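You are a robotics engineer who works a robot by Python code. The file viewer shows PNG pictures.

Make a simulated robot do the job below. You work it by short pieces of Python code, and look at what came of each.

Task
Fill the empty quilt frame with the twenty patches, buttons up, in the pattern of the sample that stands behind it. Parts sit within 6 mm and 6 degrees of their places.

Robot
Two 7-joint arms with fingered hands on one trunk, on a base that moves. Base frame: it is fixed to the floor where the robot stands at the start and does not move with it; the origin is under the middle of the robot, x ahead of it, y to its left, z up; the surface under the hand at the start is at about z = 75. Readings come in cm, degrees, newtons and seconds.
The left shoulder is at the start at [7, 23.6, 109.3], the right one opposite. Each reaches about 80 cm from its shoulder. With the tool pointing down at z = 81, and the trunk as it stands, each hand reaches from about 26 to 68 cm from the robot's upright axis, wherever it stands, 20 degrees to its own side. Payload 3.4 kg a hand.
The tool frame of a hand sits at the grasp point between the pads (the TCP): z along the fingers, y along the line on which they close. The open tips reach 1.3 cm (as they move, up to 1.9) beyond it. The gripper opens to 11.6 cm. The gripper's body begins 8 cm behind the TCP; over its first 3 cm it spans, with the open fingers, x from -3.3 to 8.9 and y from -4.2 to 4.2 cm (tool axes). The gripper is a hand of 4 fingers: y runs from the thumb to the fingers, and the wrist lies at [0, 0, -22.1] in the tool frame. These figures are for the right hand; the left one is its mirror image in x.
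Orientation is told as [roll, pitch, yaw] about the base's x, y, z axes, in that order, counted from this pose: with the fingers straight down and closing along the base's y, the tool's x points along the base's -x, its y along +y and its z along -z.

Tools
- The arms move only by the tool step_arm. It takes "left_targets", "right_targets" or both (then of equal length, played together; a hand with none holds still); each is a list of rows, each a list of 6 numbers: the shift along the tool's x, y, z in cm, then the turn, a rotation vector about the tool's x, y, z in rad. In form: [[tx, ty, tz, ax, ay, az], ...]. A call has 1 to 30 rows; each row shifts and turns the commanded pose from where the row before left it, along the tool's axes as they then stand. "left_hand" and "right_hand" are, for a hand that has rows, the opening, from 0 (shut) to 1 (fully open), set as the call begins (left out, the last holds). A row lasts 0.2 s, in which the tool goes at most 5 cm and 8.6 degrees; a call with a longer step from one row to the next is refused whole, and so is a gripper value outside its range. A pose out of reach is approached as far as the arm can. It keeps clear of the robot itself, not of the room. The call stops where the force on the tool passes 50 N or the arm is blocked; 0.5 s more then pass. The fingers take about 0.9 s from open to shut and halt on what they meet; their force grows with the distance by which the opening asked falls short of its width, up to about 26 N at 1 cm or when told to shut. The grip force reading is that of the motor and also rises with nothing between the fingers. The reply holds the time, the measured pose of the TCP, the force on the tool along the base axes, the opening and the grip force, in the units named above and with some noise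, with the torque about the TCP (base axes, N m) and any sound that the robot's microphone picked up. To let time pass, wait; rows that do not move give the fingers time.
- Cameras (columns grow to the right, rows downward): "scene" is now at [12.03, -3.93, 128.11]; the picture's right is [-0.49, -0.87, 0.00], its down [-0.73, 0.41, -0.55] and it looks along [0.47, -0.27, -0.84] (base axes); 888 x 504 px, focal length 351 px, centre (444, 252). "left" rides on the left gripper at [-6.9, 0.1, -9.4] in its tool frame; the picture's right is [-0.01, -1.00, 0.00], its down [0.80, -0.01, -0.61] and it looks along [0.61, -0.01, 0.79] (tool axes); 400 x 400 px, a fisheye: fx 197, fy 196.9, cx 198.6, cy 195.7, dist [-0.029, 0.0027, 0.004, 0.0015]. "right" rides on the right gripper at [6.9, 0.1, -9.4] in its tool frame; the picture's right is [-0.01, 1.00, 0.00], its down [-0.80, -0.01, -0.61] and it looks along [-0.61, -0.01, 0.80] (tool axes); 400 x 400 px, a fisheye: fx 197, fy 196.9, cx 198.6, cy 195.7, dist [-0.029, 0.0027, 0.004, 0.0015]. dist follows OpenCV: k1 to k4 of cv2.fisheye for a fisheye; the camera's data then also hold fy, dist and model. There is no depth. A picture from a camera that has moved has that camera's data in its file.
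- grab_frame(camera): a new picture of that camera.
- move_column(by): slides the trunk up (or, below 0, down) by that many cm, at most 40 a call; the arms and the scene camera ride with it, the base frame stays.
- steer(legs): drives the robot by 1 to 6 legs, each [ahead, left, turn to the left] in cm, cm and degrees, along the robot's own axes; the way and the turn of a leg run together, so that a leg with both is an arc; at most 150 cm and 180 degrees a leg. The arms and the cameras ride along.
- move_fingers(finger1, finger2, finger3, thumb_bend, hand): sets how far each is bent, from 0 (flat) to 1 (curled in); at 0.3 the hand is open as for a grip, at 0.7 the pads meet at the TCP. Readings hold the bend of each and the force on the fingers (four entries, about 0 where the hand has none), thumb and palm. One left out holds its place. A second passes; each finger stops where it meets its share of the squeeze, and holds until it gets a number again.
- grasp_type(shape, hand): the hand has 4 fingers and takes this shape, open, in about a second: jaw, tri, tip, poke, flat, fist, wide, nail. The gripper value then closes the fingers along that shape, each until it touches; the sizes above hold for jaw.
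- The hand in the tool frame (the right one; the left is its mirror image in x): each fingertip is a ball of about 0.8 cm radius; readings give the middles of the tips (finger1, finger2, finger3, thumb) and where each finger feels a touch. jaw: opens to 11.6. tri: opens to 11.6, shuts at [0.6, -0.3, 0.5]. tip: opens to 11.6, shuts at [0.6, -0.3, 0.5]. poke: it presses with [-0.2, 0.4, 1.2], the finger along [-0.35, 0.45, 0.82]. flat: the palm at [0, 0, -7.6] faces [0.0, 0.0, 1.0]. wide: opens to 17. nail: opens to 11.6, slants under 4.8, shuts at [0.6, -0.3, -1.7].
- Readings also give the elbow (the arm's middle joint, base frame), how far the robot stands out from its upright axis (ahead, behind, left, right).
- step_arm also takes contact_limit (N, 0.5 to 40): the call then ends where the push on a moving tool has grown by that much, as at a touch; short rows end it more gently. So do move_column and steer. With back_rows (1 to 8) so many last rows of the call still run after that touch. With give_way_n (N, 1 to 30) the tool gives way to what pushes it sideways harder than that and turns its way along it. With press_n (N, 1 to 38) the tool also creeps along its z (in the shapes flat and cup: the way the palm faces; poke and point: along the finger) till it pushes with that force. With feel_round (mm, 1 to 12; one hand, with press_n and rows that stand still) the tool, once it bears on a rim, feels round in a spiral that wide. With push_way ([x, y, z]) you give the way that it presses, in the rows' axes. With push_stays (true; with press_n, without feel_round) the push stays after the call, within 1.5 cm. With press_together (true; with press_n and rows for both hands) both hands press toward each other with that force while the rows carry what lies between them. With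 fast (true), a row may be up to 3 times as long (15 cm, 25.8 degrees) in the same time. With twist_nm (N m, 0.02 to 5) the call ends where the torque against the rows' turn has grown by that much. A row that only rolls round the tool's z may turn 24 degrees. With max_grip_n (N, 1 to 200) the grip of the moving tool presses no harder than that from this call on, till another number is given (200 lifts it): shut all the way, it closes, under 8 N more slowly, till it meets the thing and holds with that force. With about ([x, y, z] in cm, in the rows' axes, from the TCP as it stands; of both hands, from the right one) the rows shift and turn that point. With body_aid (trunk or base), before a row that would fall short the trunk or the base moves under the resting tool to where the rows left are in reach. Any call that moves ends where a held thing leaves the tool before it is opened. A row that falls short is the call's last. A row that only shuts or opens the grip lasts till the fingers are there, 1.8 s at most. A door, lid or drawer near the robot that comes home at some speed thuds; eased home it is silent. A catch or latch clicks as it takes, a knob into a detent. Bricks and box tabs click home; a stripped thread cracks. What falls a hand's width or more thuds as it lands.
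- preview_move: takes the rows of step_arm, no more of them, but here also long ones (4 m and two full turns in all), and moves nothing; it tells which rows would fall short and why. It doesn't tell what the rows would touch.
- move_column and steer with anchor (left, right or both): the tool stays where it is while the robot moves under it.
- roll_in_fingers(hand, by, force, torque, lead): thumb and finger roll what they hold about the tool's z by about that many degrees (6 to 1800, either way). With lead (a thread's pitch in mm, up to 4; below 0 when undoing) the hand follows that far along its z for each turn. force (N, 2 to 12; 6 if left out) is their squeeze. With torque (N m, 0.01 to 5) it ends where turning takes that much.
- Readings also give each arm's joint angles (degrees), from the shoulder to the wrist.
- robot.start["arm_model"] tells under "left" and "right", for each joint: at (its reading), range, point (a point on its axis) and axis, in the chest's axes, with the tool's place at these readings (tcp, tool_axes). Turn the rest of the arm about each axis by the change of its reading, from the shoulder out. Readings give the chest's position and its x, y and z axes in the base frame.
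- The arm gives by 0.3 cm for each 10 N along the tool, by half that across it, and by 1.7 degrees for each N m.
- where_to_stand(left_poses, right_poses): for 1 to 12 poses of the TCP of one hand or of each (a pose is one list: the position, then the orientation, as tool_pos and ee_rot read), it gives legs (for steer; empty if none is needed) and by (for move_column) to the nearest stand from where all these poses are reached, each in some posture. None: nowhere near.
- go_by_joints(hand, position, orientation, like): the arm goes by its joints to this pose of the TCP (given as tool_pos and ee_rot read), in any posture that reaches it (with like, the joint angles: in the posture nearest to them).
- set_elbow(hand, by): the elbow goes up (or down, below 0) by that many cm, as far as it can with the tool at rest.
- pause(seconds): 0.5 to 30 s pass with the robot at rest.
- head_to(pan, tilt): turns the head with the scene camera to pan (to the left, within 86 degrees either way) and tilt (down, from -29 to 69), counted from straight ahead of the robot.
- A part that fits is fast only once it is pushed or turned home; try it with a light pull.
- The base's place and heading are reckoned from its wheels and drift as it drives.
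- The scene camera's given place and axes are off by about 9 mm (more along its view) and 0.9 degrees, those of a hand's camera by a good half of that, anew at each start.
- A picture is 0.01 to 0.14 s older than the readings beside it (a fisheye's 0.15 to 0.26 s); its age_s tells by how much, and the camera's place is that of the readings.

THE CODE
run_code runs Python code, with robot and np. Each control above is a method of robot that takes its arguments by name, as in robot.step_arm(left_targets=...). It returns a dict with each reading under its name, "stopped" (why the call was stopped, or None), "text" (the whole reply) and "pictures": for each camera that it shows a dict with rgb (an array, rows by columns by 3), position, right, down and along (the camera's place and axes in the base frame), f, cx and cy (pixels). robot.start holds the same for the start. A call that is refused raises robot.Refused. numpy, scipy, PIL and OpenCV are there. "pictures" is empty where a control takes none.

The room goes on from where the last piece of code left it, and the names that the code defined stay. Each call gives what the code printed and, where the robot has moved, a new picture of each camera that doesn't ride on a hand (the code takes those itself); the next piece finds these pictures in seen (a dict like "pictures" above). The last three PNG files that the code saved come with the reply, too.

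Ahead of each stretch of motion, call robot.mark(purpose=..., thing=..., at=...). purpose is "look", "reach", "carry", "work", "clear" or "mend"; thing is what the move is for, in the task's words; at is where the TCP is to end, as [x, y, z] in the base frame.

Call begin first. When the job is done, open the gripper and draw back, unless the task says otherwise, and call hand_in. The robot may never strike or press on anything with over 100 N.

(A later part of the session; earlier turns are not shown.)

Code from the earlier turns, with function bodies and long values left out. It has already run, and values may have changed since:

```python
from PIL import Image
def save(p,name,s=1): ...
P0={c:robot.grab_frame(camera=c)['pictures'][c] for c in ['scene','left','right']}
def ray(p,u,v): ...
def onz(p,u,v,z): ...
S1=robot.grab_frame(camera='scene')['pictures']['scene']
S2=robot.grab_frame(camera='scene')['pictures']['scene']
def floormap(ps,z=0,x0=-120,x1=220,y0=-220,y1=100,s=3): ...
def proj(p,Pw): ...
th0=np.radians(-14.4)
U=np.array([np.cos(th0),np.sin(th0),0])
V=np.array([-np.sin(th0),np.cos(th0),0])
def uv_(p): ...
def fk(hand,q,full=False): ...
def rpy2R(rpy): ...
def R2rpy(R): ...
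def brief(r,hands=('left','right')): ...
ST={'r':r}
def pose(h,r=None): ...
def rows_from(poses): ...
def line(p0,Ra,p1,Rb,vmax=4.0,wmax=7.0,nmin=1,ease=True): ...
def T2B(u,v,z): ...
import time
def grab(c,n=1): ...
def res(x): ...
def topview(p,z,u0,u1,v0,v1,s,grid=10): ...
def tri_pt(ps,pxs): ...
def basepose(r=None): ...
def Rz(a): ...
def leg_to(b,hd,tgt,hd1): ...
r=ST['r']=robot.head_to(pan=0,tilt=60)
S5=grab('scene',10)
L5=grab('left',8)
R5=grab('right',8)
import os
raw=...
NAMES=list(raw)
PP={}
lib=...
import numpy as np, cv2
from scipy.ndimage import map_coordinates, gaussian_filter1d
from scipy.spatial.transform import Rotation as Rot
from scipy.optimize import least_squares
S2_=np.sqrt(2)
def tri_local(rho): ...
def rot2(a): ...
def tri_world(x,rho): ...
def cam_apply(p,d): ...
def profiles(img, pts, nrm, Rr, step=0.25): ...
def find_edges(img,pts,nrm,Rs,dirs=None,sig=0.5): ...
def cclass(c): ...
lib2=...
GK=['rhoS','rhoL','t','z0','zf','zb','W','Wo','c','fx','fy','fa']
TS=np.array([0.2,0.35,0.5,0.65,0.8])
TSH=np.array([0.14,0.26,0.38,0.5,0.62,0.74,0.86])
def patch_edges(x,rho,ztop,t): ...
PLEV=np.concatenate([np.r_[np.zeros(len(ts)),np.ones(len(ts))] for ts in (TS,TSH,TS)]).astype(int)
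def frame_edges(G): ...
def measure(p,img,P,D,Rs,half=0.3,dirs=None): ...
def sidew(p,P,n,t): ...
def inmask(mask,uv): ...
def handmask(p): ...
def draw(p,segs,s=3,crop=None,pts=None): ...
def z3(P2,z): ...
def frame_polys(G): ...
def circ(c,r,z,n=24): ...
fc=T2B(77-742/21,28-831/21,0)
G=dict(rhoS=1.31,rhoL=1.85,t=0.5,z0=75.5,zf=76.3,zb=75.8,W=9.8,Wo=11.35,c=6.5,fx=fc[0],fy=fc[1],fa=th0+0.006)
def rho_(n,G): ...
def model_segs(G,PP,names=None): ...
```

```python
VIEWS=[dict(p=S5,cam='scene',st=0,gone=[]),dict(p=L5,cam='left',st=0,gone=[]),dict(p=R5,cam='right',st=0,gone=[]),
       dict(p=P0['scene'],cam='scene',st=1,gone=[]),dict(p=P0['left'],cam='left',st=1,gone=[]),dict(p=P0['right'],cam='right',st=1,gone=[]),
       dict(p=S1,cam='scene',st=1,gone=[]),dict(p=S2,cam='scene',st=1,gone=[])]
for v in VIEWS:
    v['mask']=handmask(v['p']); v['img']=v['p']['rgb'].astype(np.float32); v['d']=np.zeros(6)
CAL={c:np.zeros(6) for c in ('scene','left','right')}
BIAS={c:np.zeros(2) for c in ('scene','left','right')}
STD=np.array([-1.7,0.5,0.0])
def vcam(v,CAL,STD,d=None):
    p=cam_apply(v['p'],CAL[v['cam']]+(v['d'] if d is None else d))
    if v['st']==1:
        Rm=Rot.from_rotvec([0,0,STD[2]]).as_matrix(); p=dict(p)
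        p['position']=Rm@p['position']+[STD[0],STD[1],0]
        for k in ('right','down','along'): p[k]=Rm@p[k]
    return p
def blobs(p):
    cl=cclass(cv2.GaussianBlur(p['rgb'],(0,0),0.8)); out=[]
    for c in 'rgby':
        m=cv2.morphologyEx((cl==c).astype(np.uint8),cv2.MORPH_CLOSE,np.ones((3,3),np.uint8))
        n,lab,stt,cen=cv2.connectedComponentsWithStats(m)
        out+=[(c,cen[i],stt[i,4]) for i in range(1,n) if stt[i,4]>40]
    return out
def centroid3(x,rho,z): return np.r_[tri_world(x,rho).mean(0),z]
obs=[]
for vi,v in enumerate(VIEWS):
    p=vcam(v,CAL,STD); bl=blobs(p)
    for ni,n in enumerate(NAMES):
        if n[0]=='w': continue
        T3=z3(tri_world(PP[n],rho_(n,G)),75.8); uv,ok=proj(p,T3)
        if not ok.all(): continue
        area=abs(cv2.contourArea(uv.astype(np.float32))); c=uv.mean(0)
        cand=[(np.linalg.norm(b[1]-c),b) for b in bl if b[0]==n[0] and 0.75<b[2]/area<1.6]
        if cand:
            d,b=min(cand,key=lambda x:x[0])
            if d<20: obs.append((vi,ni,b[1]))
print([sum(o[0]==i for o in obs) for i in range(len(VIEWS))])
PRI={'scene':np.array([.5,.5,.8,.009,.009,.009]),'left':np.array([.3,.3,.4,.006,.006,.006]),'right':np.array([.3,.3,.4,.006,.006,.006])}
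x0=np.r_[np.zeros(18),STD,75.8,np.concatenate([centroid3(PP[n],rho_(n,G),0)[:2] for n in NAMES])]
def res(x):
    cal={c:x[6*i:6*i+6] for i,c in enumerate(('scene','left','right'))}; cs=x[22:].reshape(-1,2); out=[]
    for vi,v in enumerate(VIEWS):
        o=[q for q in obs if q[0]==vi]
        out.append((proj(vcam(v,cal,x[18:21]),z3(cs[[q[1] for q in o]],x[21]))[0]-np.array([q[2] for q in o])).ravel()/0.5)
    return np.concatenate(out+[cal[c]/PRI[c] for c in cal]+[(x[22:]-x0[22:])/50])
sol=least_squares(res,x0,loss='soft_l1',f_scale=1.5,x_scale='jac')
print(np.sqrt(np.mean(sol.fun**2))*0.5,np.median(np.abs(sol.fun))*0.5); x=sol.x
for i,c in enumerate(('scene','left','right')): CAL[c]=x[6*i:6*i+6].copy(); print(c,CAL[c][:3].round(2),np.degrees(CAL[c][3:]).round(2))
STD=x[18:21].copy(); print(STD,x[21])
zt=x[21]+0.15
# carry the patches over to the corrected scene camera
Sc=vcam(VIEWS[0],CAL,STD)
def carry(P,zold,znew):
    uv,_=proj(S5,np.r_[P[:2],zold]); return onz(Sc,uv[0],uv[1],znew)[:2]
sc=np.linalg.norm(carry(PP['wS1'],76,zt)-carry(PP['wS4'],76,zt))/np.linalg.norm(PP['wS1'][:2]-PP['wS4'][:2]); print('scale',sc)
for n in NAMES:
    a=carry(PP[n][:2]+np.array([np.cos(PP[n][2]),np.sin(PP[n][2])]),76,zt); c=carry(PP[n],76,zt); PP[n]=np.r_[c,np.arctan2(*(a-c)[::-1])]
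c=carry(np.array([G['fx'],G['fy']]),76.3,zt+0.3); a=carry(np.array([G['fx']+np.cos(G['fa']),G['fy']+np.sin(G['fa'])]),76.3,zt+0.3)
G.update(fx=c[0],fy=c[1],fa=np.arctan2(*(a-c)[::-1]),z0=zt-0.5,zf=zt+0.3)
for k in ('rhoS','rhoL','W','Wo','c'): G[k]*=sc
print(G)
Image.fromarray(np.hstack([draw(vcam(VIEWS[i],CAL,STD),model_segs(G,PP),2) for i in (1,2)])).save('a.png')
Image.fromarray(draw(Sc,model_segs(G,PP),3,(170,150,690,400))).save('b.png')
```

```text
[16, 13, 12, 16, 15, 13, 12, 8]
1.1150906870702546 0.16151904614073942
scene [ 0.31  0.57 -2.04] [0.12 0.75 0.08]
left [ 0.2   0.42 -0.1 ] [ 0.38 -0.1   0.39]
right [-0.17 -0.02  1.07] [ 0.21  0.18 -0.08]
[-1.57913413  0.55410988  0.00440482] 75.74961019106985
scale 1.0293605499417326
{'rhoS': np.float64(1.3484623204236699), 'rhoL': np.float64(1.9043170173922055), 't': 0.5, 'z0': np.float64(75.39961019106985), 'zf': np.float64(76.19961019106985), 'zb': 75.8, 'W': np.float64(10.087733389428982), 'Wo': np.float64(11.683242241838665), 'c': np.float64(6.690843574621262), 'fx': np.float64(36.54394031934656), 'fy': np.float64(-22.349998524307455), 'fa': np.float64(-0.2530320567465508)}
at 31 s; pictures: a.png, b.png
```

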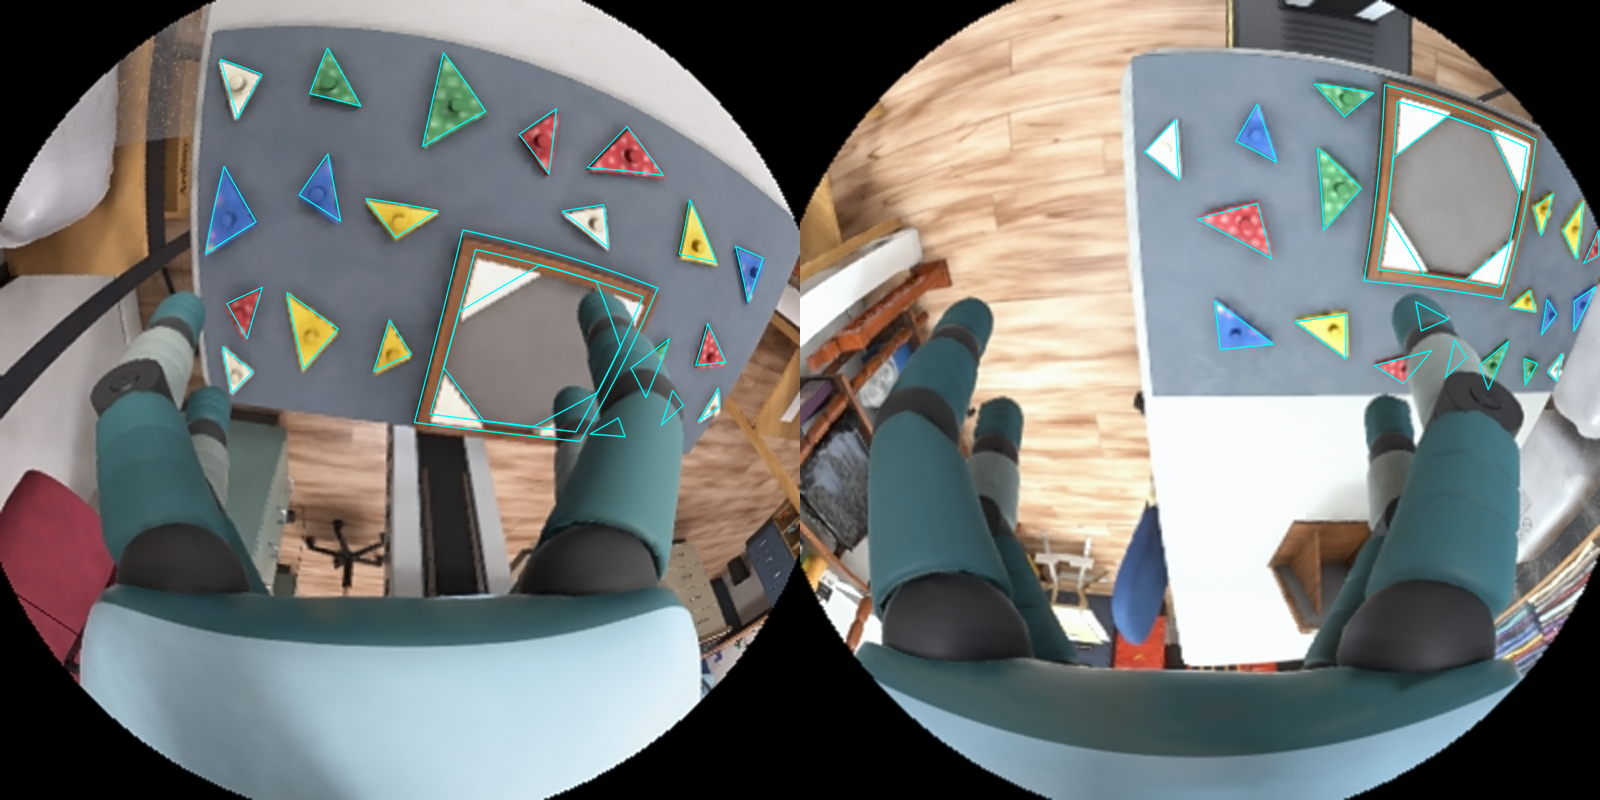

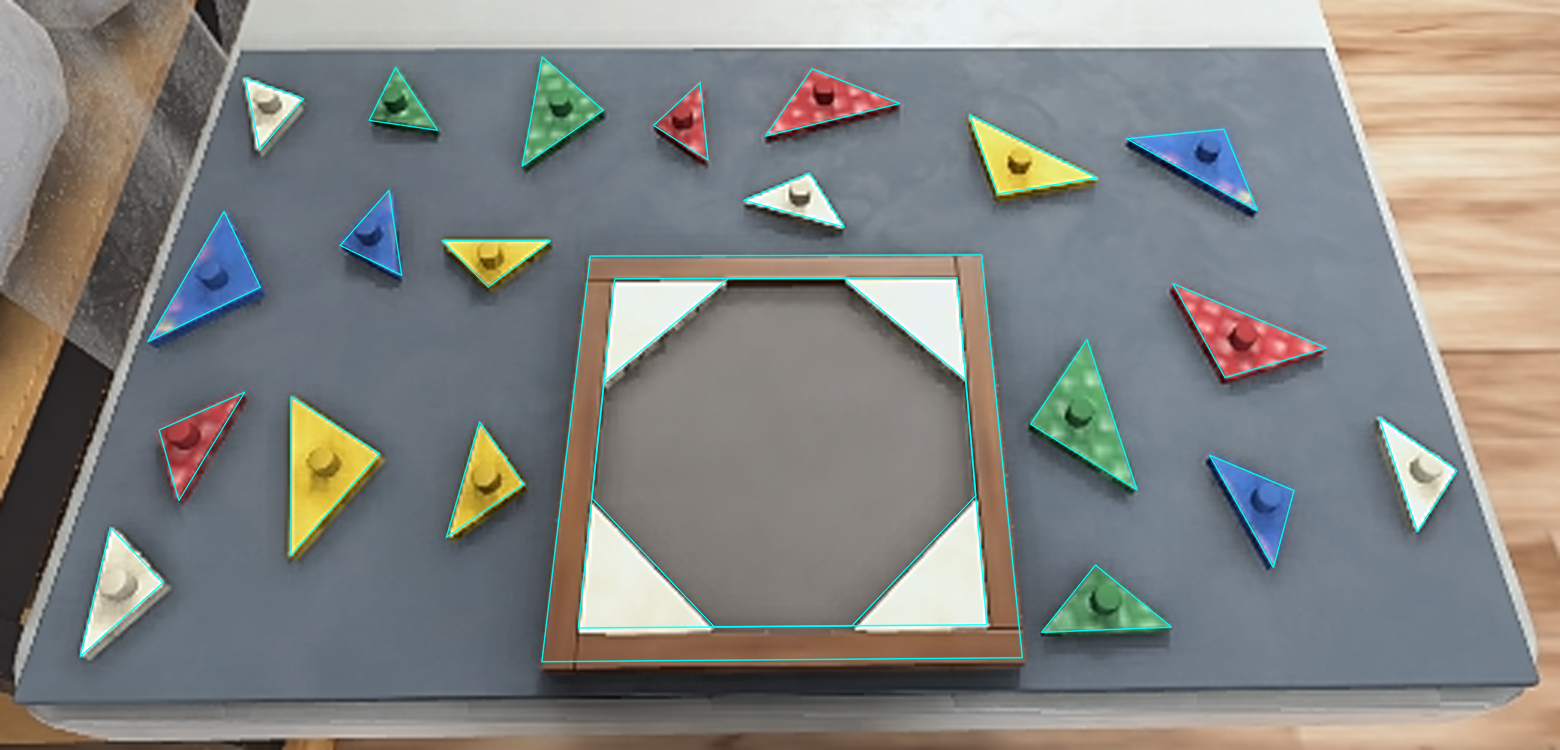

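```python
lib3=r'''
CAMS=('scene','left','right')
def allpts(G,PPa):
    Ps=[];Ds=[]
    for n,x in zip(NAMES,PPa):
        P,D=patch_edges(x,G['rho'+n[1]],G['z0']+G['t'],G['t']); Ps.append(P); Ds.append(D)
    P,D,K=frame_edges(G)
    return np.vstack(Ps+[P]),np.vstack(Ds+[D])
NPE=len(PLEV); FK=frame_edges(G)[2]
OBJ=np.r_[np.repeat(np.arange(20),NPE),np.full(len(FK),-1)]; LEV=np.r_[np.tile(PLEV,20),np.zeros(len(FK),int)]; KND=np.r_[np.full(20*NPE,-1),FK]
COL=np.array([NAMES[o][0] if o>=0 else ('w' if k<2 else 'n') for o,k in zip(OBJ,KND)])
def knob_occl(p,uv,x,ztop,rk=0.72,hk=1.15):
    bad=np.zeros(len(uv),bool)
    hull=cv2.convexHull(proj(p,np.vstack([circ(x,rk,ztop),circ(x,rk,ztop+hk)]))[0].astype(np.float32))
    return np.array([cv2.pointPolygonTest(hull,(float(a),float(b)),True)>-2 for a,b in uv])
def collect(v,G,PP,Rs):
    p=vcam(v,CAL,STD); P,D=allpts(G,[PP[n] for n in NAMES])
    M=measure(p,v['img'],P,D,Rs)
    sw=sidew(p,P,M['n'],G['t']); sw=np.where(KND==3,sidew(p,P,M['n'],G['zf']-G['z0']),sw); sw=np.where(KND==1,-1,sw)
    ok=M['ok']&~inmask(v['mask'],M['uv'])&(M['mag']>7)
    w=np.where(sw<0.3,1.0,np.where(sw>3,0.7,0.25))
    ok&=np.where(LEV==1,sw>2.5,True); w=np.where(LEV==1,0.3,w)
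    cl=cclass(M['ci'])
    ok&=(cl==COL)|(LEV==1)|((COL=='n')&(cl=='r'))
    for i,n in enumerate(NAMES):
        s=OBJ==i
        if n in v['gone']: ok[s]=False
        elif ok[s].any():
            ok[s]&=~knob_occl(p,M['uv'][s],PP[n],G['z0']+G['t'])
            if (ok[s]&(LEV[s]==0)).sum()<6: ok[s]=False
    if v.get('noframe'): ok[OBJ<0]=False
    ok&=M['sc']>2.0
    i=np.where(ok)[0]
    return dict(i=i,m=M['m'][i],n=M['n'][i],w=w[i],white=(COL[i]=='w').astype(float))
def run_ba(Rs,iters=1,verbose=True):
    global STD
    for it in range(iters):
        OB=[collect(v,G,PP,Rs) for v in VIEWS]
        nv=len(VIEWS); ng=len(GK)
        x0=np.r_[[G[k] for k in GK],np.concatenate([PP[n] for n in NAMES]),np.concatenate([CAL[c] for c in CAMS]),STD,np.concatenate([BIAS[c] for c in CAMS]),np.concatenate([v['d'] for v in VIEWS])]
        o1=ng+60;o2=o1+18;o3=o2+3;o4=o3+6
        def res(x):
            g=dict(zip(GK,x[:ng])); P,_=allpts(g,x[ng:o1].reshape(20,3)); cal={c:x[o1+6*i:o1+6*i+6] for i,c in enumerate(CAMS)}; out=[]
            for vi,(v,o) in enumerate(zip(VIEWS,OB)):
                b=x[o3+2*CAMS.index(v['cam']):][:2]
                uv,_=proj(vcam(v,cal,x[o2:o3],x[o4+6*vi:o4+6*vi+6]),P[o['i']])
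                out.append((((uv-o['m'])*o['n']).sum(1)+np.where(o['white']>0,b[1],b[0]))*o['w']/0.3)
            pri=[cal[c]/PRI[c] for c in CAMS]+[x[o3:o4]/0.1,(x[o4:].reshape(-1,6)/np.array([.03,.03,.03,.001,.001,.001])).ravel(),(x[:o1]-x0[:o1])/5]
            return np.concatenate(out),np.concatenate(pri)*2
        x=x0.copy()
        for k in range(3):
            f,pr=res(x); wt=1/np.sqrt(1+(f/1.5)**2); F=np.r_[f*wt,pr]
            if k==0:
                J0=np.zeros((len(F),len(x)))
                for j in range(len(x)):
                    xx=x.copy(); xx[j]+=1e-5; f2,p2=res(xx); J0[:,j]=np.r_[f2-f,p2-pr]/1e-5
            J=J0*np.r_[wt,np.ones(len(pr))][:,None]
            Hs=J.T@J; x=x-np.linalg.solve(Hs,J.T@F)
        f,pr=res(x); sd=np.sqrt(np.diag(np.linalg.inv(Hs)))
        G.update(zip(GK,map(float,x[:ng])))
        for i,n in enumerate(NAMES): PP[n]=x[ng+3*i:ng+3*i+3].copy()
        for i,c in enumerate(CAMS): CAL[c]=x[o1+6*i:o1+6*i+6].copy(); BIAS[c]=x[o3+2*i:o3+2*i+2].copy()
        STD=x[o2:o3].copy()
        for vi,v in enumerate(VIEWS): v['d']=x[o4+6*vi:o4+6*vi+6].copy()
    if verbose:
        k=0
        for v,o in zip(VIEWS,OB):
            print(v['cam'],len(o['i']),'med',np.median(np.abs(f[k:k+len(o['i'])]*0.3/o['w'])).round(2),v['d'][:3].round(2),np.degrees(v['d'][3:]).round(2)); k+=len(o['i'])
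        print({k:(round(G[k],3),round(float(s),3)) for k,s in zip(GK,sd)})
        for i,c in enumerate(CAMS): print(c,CAL[c][:3].round(2),np.degrees(CAL[c][3:]).round(2),'sd',sd[o1+6*i:o1+6*i+3].round(2),'bias',BIAS[c].round(2))
    return OB
'''
open('lib3.py','w').write(lib3); exec(lib3)
fc_old=np.array([G['fx'],G['fy'],G['zf']]); cpos=Sc['position']; k=(cpos[2]-77.0)/(cpos[2]-G['zf']); q=cpos+(fc_old-cpos)*k
G.update(fx=q[0],fy=q[1],zf=77.0,W=G['W']*k,Wo=G['Wo']*k,c=G['c']*k)
t0=time.time(); run_ba(3,2,False); OB=run_ba(1.5,2); print(time.time()-t0)
Image.fromarray(np.hstack([draw(vcam(VIEWS[i],CAL,STD),model_segs(G,PP),2,pts=OB[i]['m']) for i in (1,2)])).save('a.png')
Image.fromarray(draw(vcam(VIEWS[0],CAL,STD),model_segs(G,PP),3,(170,150,690,400),pts=OB[0]['m'])).save('b.png')
```

```text
scene 456 med 0.1 [-0.02 -0.01 -0.01] [ 0.02 -0.02  0.01]
left 357 med 0.12 [-0.   -0.    0.02] [-0.   -0.01 -0.03]
right 313 med 0.12 [-0.02  0.01 -0.01] [-0.02 -0.02  0.02]
scene 423 med 0.09 [ 0.01 -0.   -0.01] [0.02 0.04 0.01]
left 366 med 0.12 [ 0.01  0.01 -0.02] [0.01 0.01 0.04]
right 368 med 0.15 [ 0.02 -0.01  0.02] [ 0.03  0.03 -0.03]
scene 279 med 0.09 [0.01 0.02 0.02] [-0.02  0.01  0.01]
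scene 289 med 0.12 [ 0.01 -0.   -0.  ] [-0.01 -0.02 -0.02]
{'rhoS': (1.378, 0.004), 'rhoL': (1.94, 0.006), 't': (0.005, 1.769), 'z0': (76.366, 1.769), 'zf': (77.172, 0.122), 'zb': (75.8, 2.5), 'W': (9.956, 0.02), 'Wo': (11.56, 0.024), 'c': (6.664, 0.018), 'fx': (35.922, 0.059), 'fy': (-22.179, 0.042), 'fa': (-0.249, 0.001)}
scene [ 0.34  0.55 -2.05] [0.04 0.7  0.05] sd [0.03 0.04 0.06] bias [-0.16 -0.12]
left [0.25 0.45 0.12] [ 0.27 -0.08  0.32] sd [0.06 0.1  0.07] bias [-0.11 -0.01]
right [0.03 0.03 1.09] [ 0.37  0.25 -0.13] sd [0.07 0.07 0.08] bias [-0.09  0.09]
11.193437099456787
at 31 s; pictures: a.png, b.png
```

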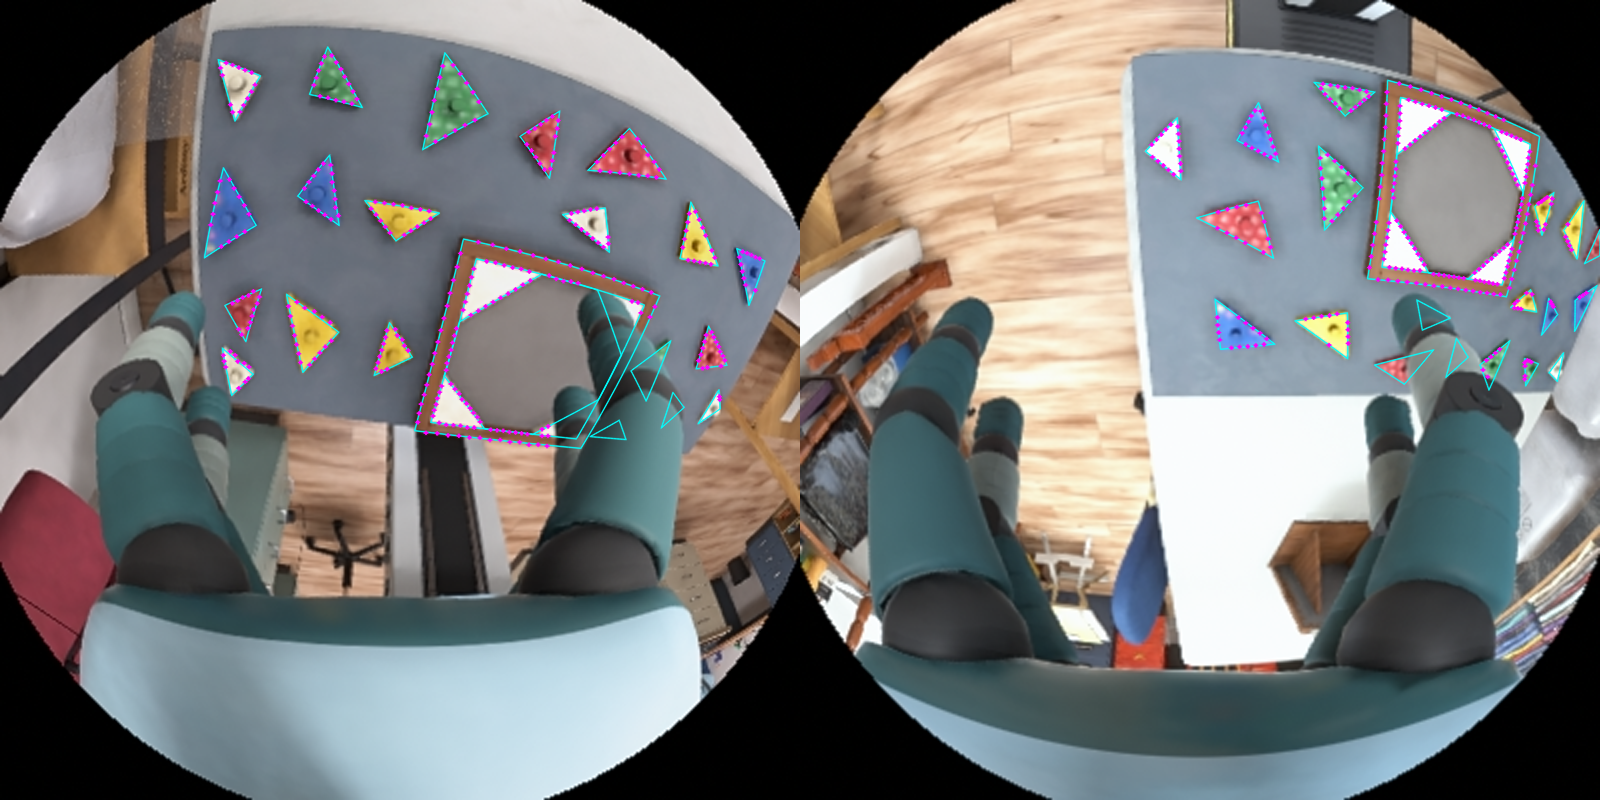

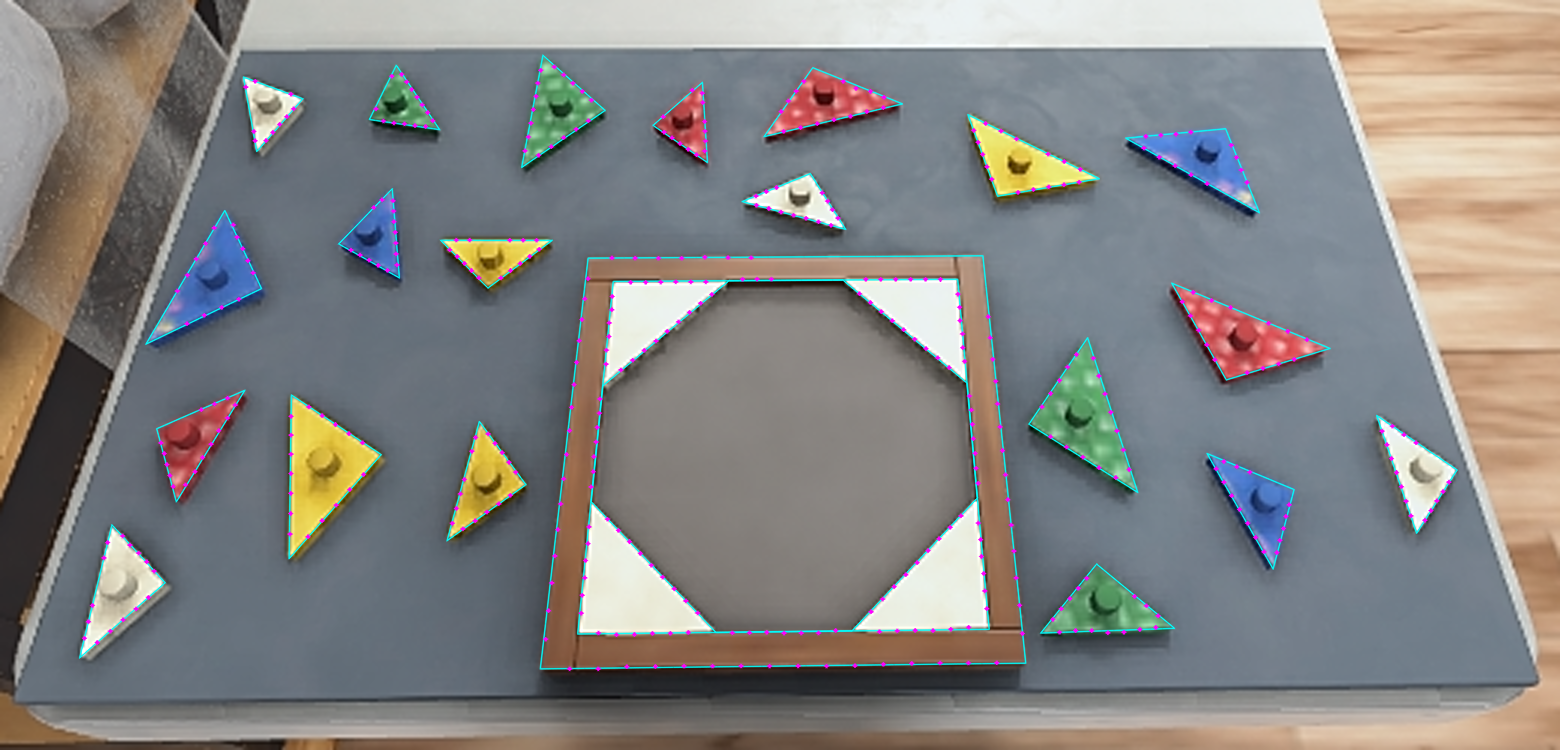

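```python
G['z0']=G['z0']+G['t']-0.6; G['t']=0.6
lib3=lib3.replace("(x[:o1]-x0[:o1])/5]","(x[:o1]-x0[:o1])/5,[(x[2]-TFIX)/0.002]]"); TFIX=0.6; exec(lib3)
robot.mark(purpose='reach',thing='patch button',at=r['left_tool_pos'])
r=robot.grasp_type(shape='tip',hand='left')
r=ST['r']=robot.grasp_type(shape='tip',hand='right')
print(r['text'])
L6=grab('left',3); R6=grab('right',3)
Image.fromarray(np.hstack([cv2.resize(q['rgb'],None,fx=2.3,fy=2.3,interpolation=cv2.INTER_CUBIC) for q in (L6,R6)])).save('a.png')
```

```text
t: 33.2
left_tool_pos: [52.82, -8.2, 101.73]
left_ee_rot: [0.1, 0.2, -4.8]
left_ft_force: [0.2, 0.8, 0.0]
left_ft_torque: [-0.03, 0.05, -0.02]
left_finger_gap: 11.62
left_gripper_force: 0.0
left_shape: tip
left_bend: [0.3, 0.3, 0.3, 0.3]
left_finger forces: [0.1, 0.0, 0.1, 0.0, 0.0, 0.1]
left_fingertips: [[-1.95, 6.58, 0.51], [1.84, 6.59, 0.47], [1.91, -6.67, 0.39], [-1.89, -6.59, 0.45]]
left_joint angles: [125.3, 45.1, -108.0, 100.4, -64.7, 93.7, -28.2]
left_elbow: [38.31, 18.35, 120.43]
right_tool_pos: [31.83, -53.21, 108.55]
right_ee_rot: [0.1, 0.1, -14.7]
right_ft_force: [0.5, 0.0, 0.6]
right_ft_torque: [0.02, 0.01, -0.02]
right_finger_gap: 11.58
right_gripper_force: 0.1
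right_shape: tip
right_bend: [0.3, 0.3, 0.3, 0.3]
right_finger forces: [0.0, 0.0, 0.0, 0.1, 0.0, 0.0]
right_fingertips: [[1.88, 6.59, 0.46], [-1.87, 6.64, 0.53], [-1.88, -6.6, 0.44], [1.84, -6.53, 0.52]]
right_joint angles: [2.2, 132.7, 19.3, 112.3, -42.9, 90.0, 119.1]
right_elbow: [1.64, -58.9, 128.57]
trunk travel left (down, up): [-60.0, 34.0]
robot x, y, heading: [3.77, -15.36, -14.5]
stands out: [55.2, 26.3, 48.2, 50.8]
chest position: [4.17, -14.99, 109.26]
chest axes: [[0.9678, -0.2518, -0.0022], [0.2518, 0.9678, 0.0003], [0.002, -0.0008, 1.0]]
head pan, tilt: [-0.1, 60.1]
at 33 s; pictures: scene, a.png
```

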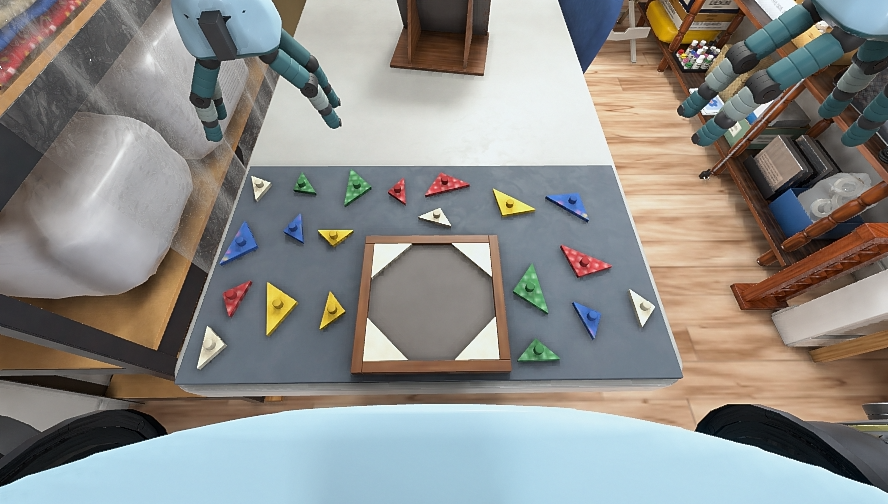

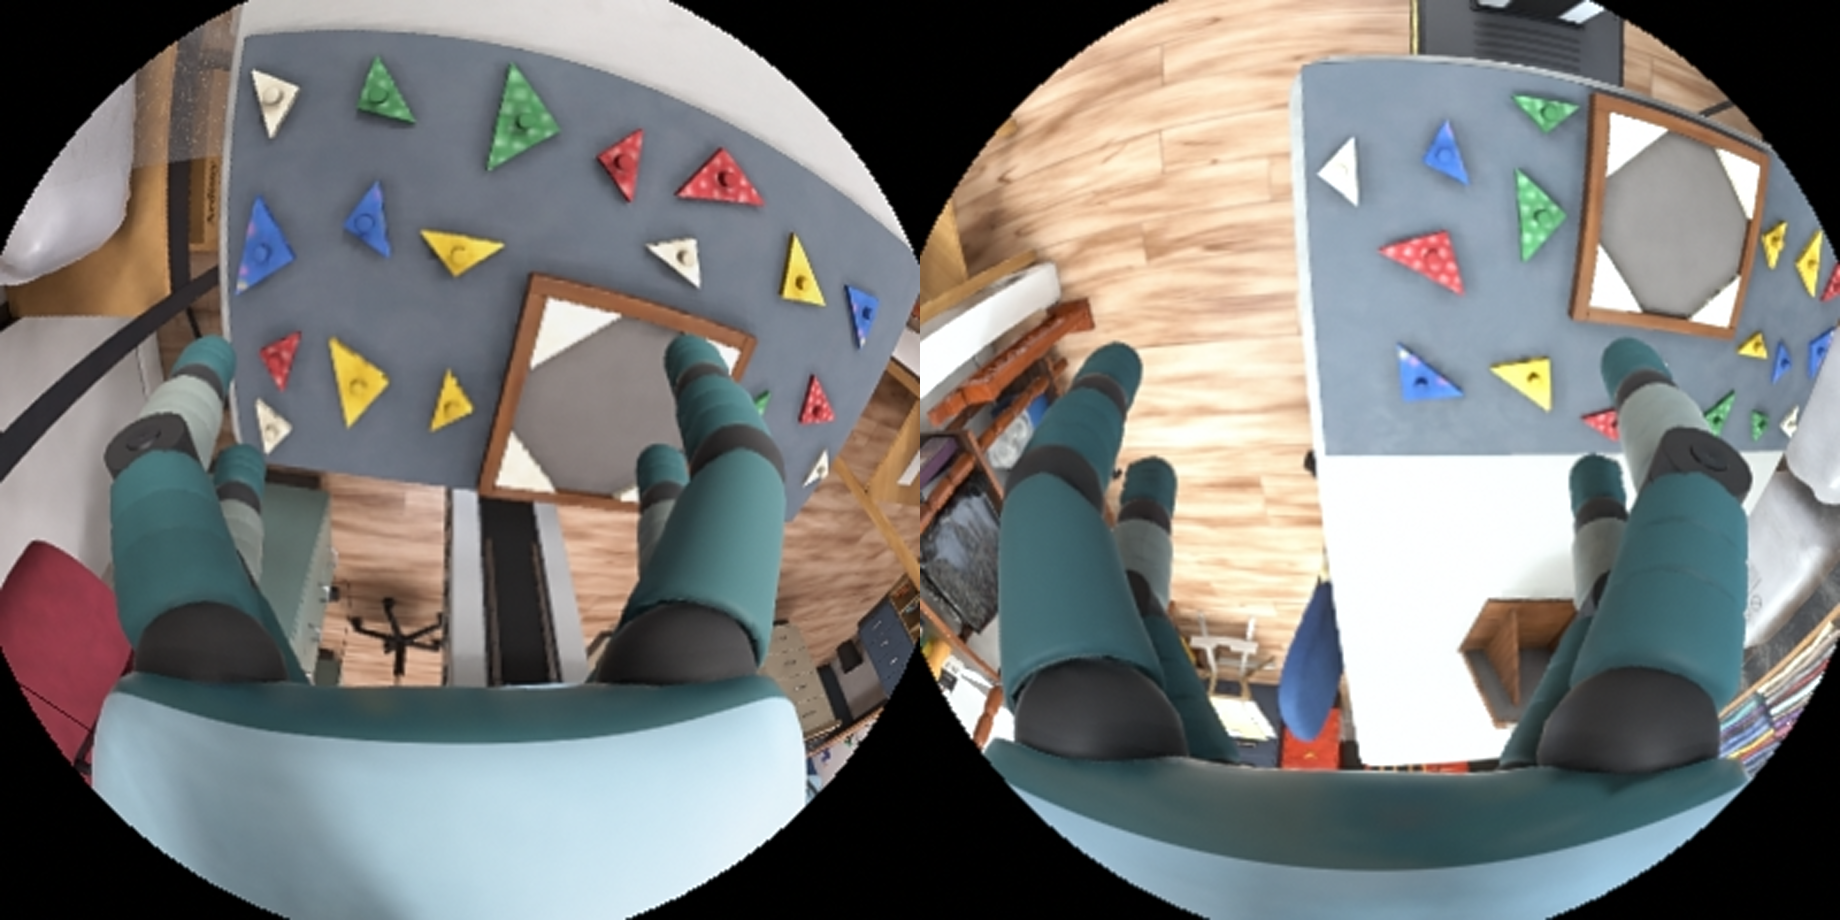

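```python
def slots(G):
    a=2*G['W']/3; Rm=rot2(G['fa']); f=lambda X,Y:Rm@np.array([(1.5-Y)*a,(1.5-X)*a])+[G['fx'],G['fy']]
    T={'rC':((1,1),(1,0),(0,1)),'rE':((1,1),(1,0),(2,1)),'gC':((2,1),(2,0),(3,1)),'gE':((2,1),(3,1),(2,2)),'yC':((2,2),(3,2),(2,3)),'yE':((2,2),(2,3),(1,2)),'bC':((1,2),(0,2),(1,3)),'bE':((1,2),(0,2),(1,1)),
       'wT':((1.5,.5),(1,0),(2,0)),'gs':((1.5,.5),(2,0),(2,1)),'wR':((2.5,1.5),(3,1),(3,2)),'ys':((2.5,1.5),(2,2),(3,2)),'wB':((1.5,2.5),(1,3),(2,3)),'bs':((1.5,2.5),(1,2),(1,3)),'wL':((.5,1.5),(0,1),(0,2)),'rs':((.5,1.5),(0,1),(1,1)),
       'rM':((1.5,1.5),(1,1),(2,1)),'gM':((1.5,1.5),(2,1),(2,2)),'yM':((1.5,1.5),(1,2),(2,2)),'bM':((1.5,1.5),(1,1),(1,2))}
    out={}
    for n,t in T.items():
        w=np.array([f(*q) for q in t]); mid=(w[1]+w[2])/2; d=w[0]-mid; h=np.linalg.norm(d); d/=h
        out[n]=np.r_[mid+d*h/(1+S2_),np.arctan2(d[1],d[0])]
    return out
SL=slots(G)
im=np.full((700,700,3),90,np.uint8); cols=dict(r=(220,40,40),g=(40,160,60),b=(40,80,220),y=(240,210,30),w=(240,240,230))
for n,x in SL.items():
    t=tri_world(x,1.9 if n[1] in 'CE' else 1.33)-[G['fx'],G['fy']]; q=np.c_[350-t@V[:2]*32,350-t@U[:2]*32]
    cv2.fillPoly(im,[q.astype(np.int32)],cols[n[0]]); cv2.putText(im,n,tuple((q.mean(0)-[12,-5]).astype(int).tolist()),0,0.6,(0,0,0),2)
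Image.fromarray(im).save('plan.png')
PINCH={'right':np.array([0.6,-0.3,0.5]),'left':np.array([-0.6,-0.3,0.5])}
def tool_for(h,xy,zp,yaw):
    R=rpy2R([0,0,yaw]); return np.r_[xy[:2],zp]-R@PINCH[h],R
yaw=np.degrees(PP['gL2'][2]); print(yaw)
pt,Rt=tool_for('right',PP['gL2'],84,yaw)
p0,Ra=pose('right'); rows=rows_from(line(p0,Ra,pt,Rt)); print(len(rows),robot.preview_move(right_targets=rows)['text'])
robot.mark(purpose='reach',thing='large green patch',at=[float(x) for x in pt])
r=ST['r']=robot.step_arm(right_targets=rows,right_hand=0.26); print(r['text']); print(pt)
time.sleep(0.3); R7=grab('right',4); save(R7,'a.png',3)
```

```text
84.13197337754225
19 every row is in reach
right fingertips at the last pose, as now bent (base frame): [[26.4, -38.6, 84.0], [26.8, -34.8, 84.0], [39.9, -36.1, 84.0], [39.5, -39.9, 84.0]]
t: 38.3
left_tool_pos: [52.83, -8.15, 101.72]
left_ee_rot: [0.1, 0.2, -4.8]
left_ft_force: [-0.2, 0.5, -0.2]
left_ft_torque: [0.0, 0.02, 0.01]
left_finger_gap: 11.62
left_gripper_force: 0.0
left_shape: tip
left_bend: [0.3, 0.3, 0.3, 0.3]
left_finger forces: [0.0, 0.0, 0.1, 0.1, 0.1, 0.1]
left_fingertips: [[-1.95, 6.58, 0.51], [1.84, 6.59, 0.47], [1.91, -6.67, 0.39], [-1.89, -6.59, 0.45]]
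left_joint angles: [125.3, 45.1, -107.9, 100.4, -64.7, 93.7, -28.2]
left_elbow: [38.31, 18.35, 120.43]
right_tool_pos: [33.3, -37.61, 84.6]
right_ee_rot: [0.0, 0.1, 84.0]
right_ft_force: [-0.4, -0.3, 0.3]
right_ft_torque: [-0.03, 0.0, 0.01]
right_finger_gap: 2.97
right_gripper_force: 0.1
right_shape: tip
right_bend: [0.59, 0.59, 0.59, 0.6]
right_finger forces: [0.0, 0.0, 0.0, 0.0, 0.0, 0.0]
right_fingertips: [[1.95, 2.28, 0.47], [-1.95, 2.28, 0.51], [-1.9, -2.34, 0.54], [1.9, -2.24, 0.44]]
right_joint angles: [-50.1, 140.6, 45.0, 132.7, -77.2, 58.5, 69.1]
right_elbow: [18.55, -59.49, 122.06]
right joints allow a turn about the tool's z of: [100.0, -240.0]
trunk travel left (down, up): [-60.0, 34.0]
robot x, y, heading: [3.77, -15.35, -14.5]
stands out: [55.3, 26.3, 48.3, 46.8]
chest position: [4.22, -14.96, 109.22]
chest axes: [[0.9678, -0.2518, -0.0026], [0.2518, 0.9678, -0.0001], [0.0025, -0.0005, 1.0]]
head pan, tilt: [-0.1, 60.1]
[ 33.26339593 -37.42659668  84.5       ]
at 38 s; pictures: scene, plan.png, a.png
```

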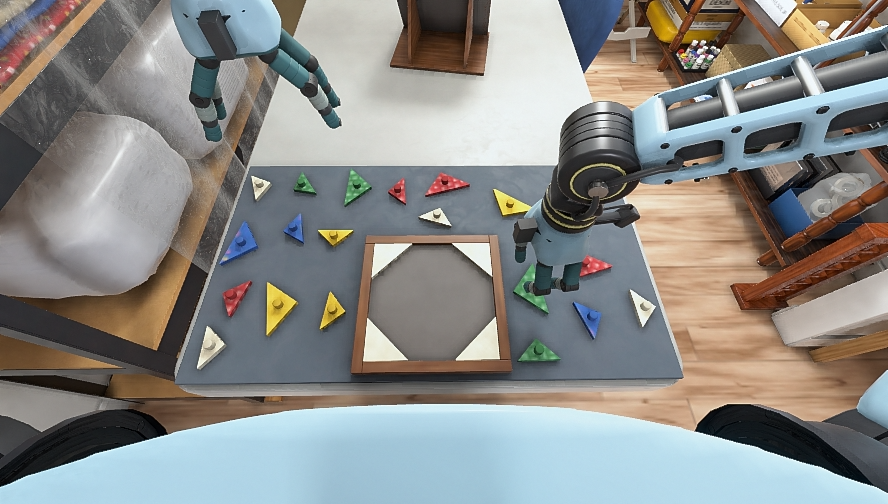

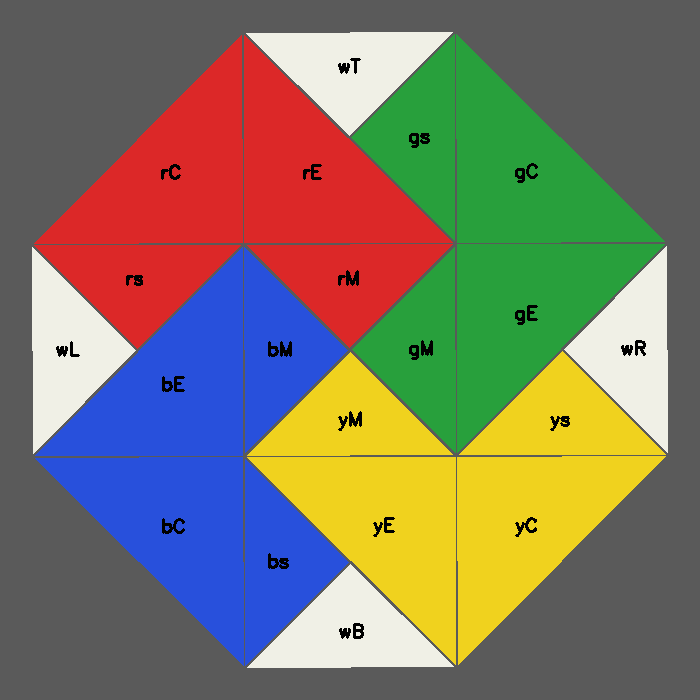

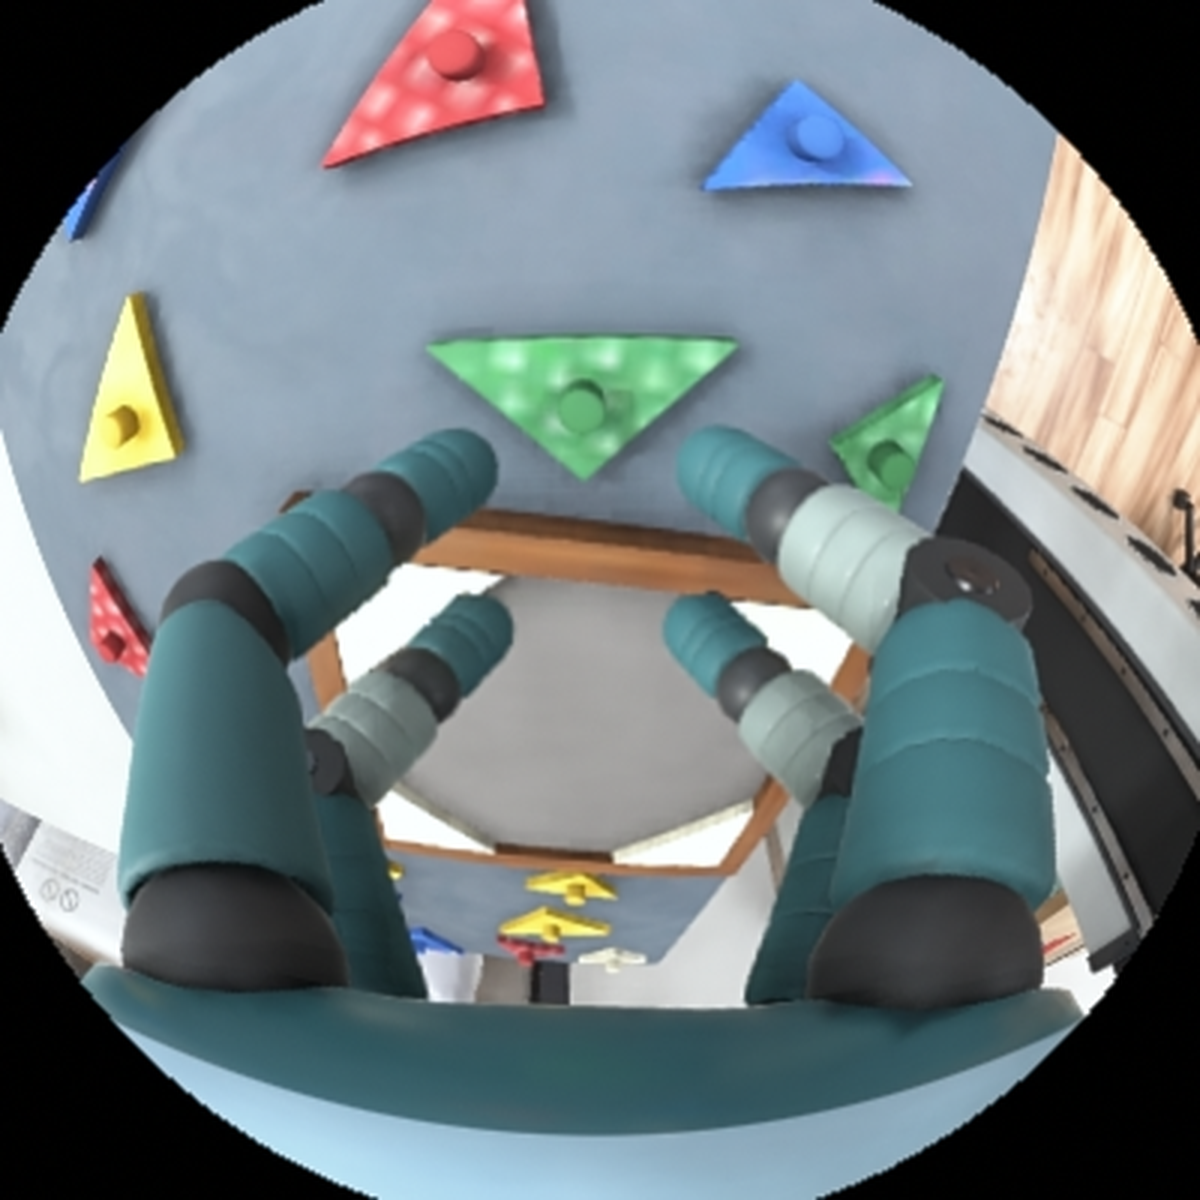

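```python
def addview(p,cam,gone=(),**kw):
    v=dict(p=p,cam=cam,st=0,gone=list(gone),mask=handmask(p),img=p['rgb'].astype(np.float32),d=np.zeros(6),**kw); VIEWS.append(v); return v
r7=r
v=addview(R7,'right'); run_ba(3,1,False); OB=run_ba(1.5,2)
pc=vcam(v,CAL,STD); zt=G['z0']+G['t']
def tipsegs(h,r,p):
    t,R=pose(h,r); out=[]
    for q in r[h+'_fingertips']:
        c=t+R@np.array(q); d=c-p['position']; d/=np.linalg.norm(d); e1=np.cross(d,[0,0,1.]); e1/=np.linalg.norm(e1); e2=np.cross(d,e1); a=np.linspace(0,2*np.pi,24,endpoint=False)
        out.append((c+0.8*(np.cos(a)[:,None]*e1+np.sin(a)[:,None]*e2),(255,255,0)))
    return out
segs=model_segs(G,PP)+tipsegs('right',r,pc)
for n in ['gL2','rL2','bS2','yL1','gS2']: segs+=[(circ(PP[n],0.7,zt),(255,255,255)),(circ(PP[n],0.7,zt+1.0),(0,0,0))]
Image.fromarray(draw(pc,segs,5,(10,0,330,300))).save('a.png')
Image.fromarray(draw(pc,[],10,(10,85,90,175))).save('b.png')
```

```text
scene 454 med 0.14 [-0.   -0.02 -0.01] [0.04 0.01 0.  ]
left 352 med 0.13 [-0.   -0.    0.01] [ 0.01 -0.   -0.04]
right 309 med 0.12 [-0.02  0.02 -0.02] [-0.02 -0.02  0.03]
scene 421 med 0.1 [ 0.01 -0.   -0.01] [ 0.02  0.05 -0.01]
left 366 med 0.12 [ 0.01  0.01 -0.01] [0.   0.   0.04]
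right 367 med 0.14 [ 0.01 -0.01  0.  ] [ 0.02  0.01 -0.03]
scene 279 med 0.12 [0.   0.02 0.03] [-0.02 -0.    0.03]
scene 301 med 0.14 [-0.01  0.   -0.01] [-0.03 -0.05 -0.02]
right 147 med 0.12 [ 0.01 -0.    0.02] [ 0.02  0.01 -0.01]
{'rhoS': (1.361, 0.004), 'rhoL': (1.924, 0.005), 't': (0.6, 0.001), 'z0': (75.817, 0.078), 'zf': (77.183, 0.077), 'zb': (75.8, 2.5), 'W': (9.943, 0.009), 'Wo': (11.55, 0.01), 'c': (6.641, 0.015), 'fx': (36.01, 0.026), 'fy': (-22.159, 0.026), 'fa': (-0.248, 0.001)}
scene [ 0.31  0.5  -2.02] [ 0.04  0.64 -0.02] sd [0.03 0.04 0.06] bias [-0.12 -0.09]
left [0.2  0.46 0.11] [ 0.35 -0.03  0.25] sd [0.05 0.06 0.07] bias [-0.06 -0.02]
right [0.12 0.19 1.23] [ 0.5   0.26 -0.24] sd [0.03 0.05 0.06] bias [-0.09  0.07]
at 38 s; pictures: a.png, b.png
```

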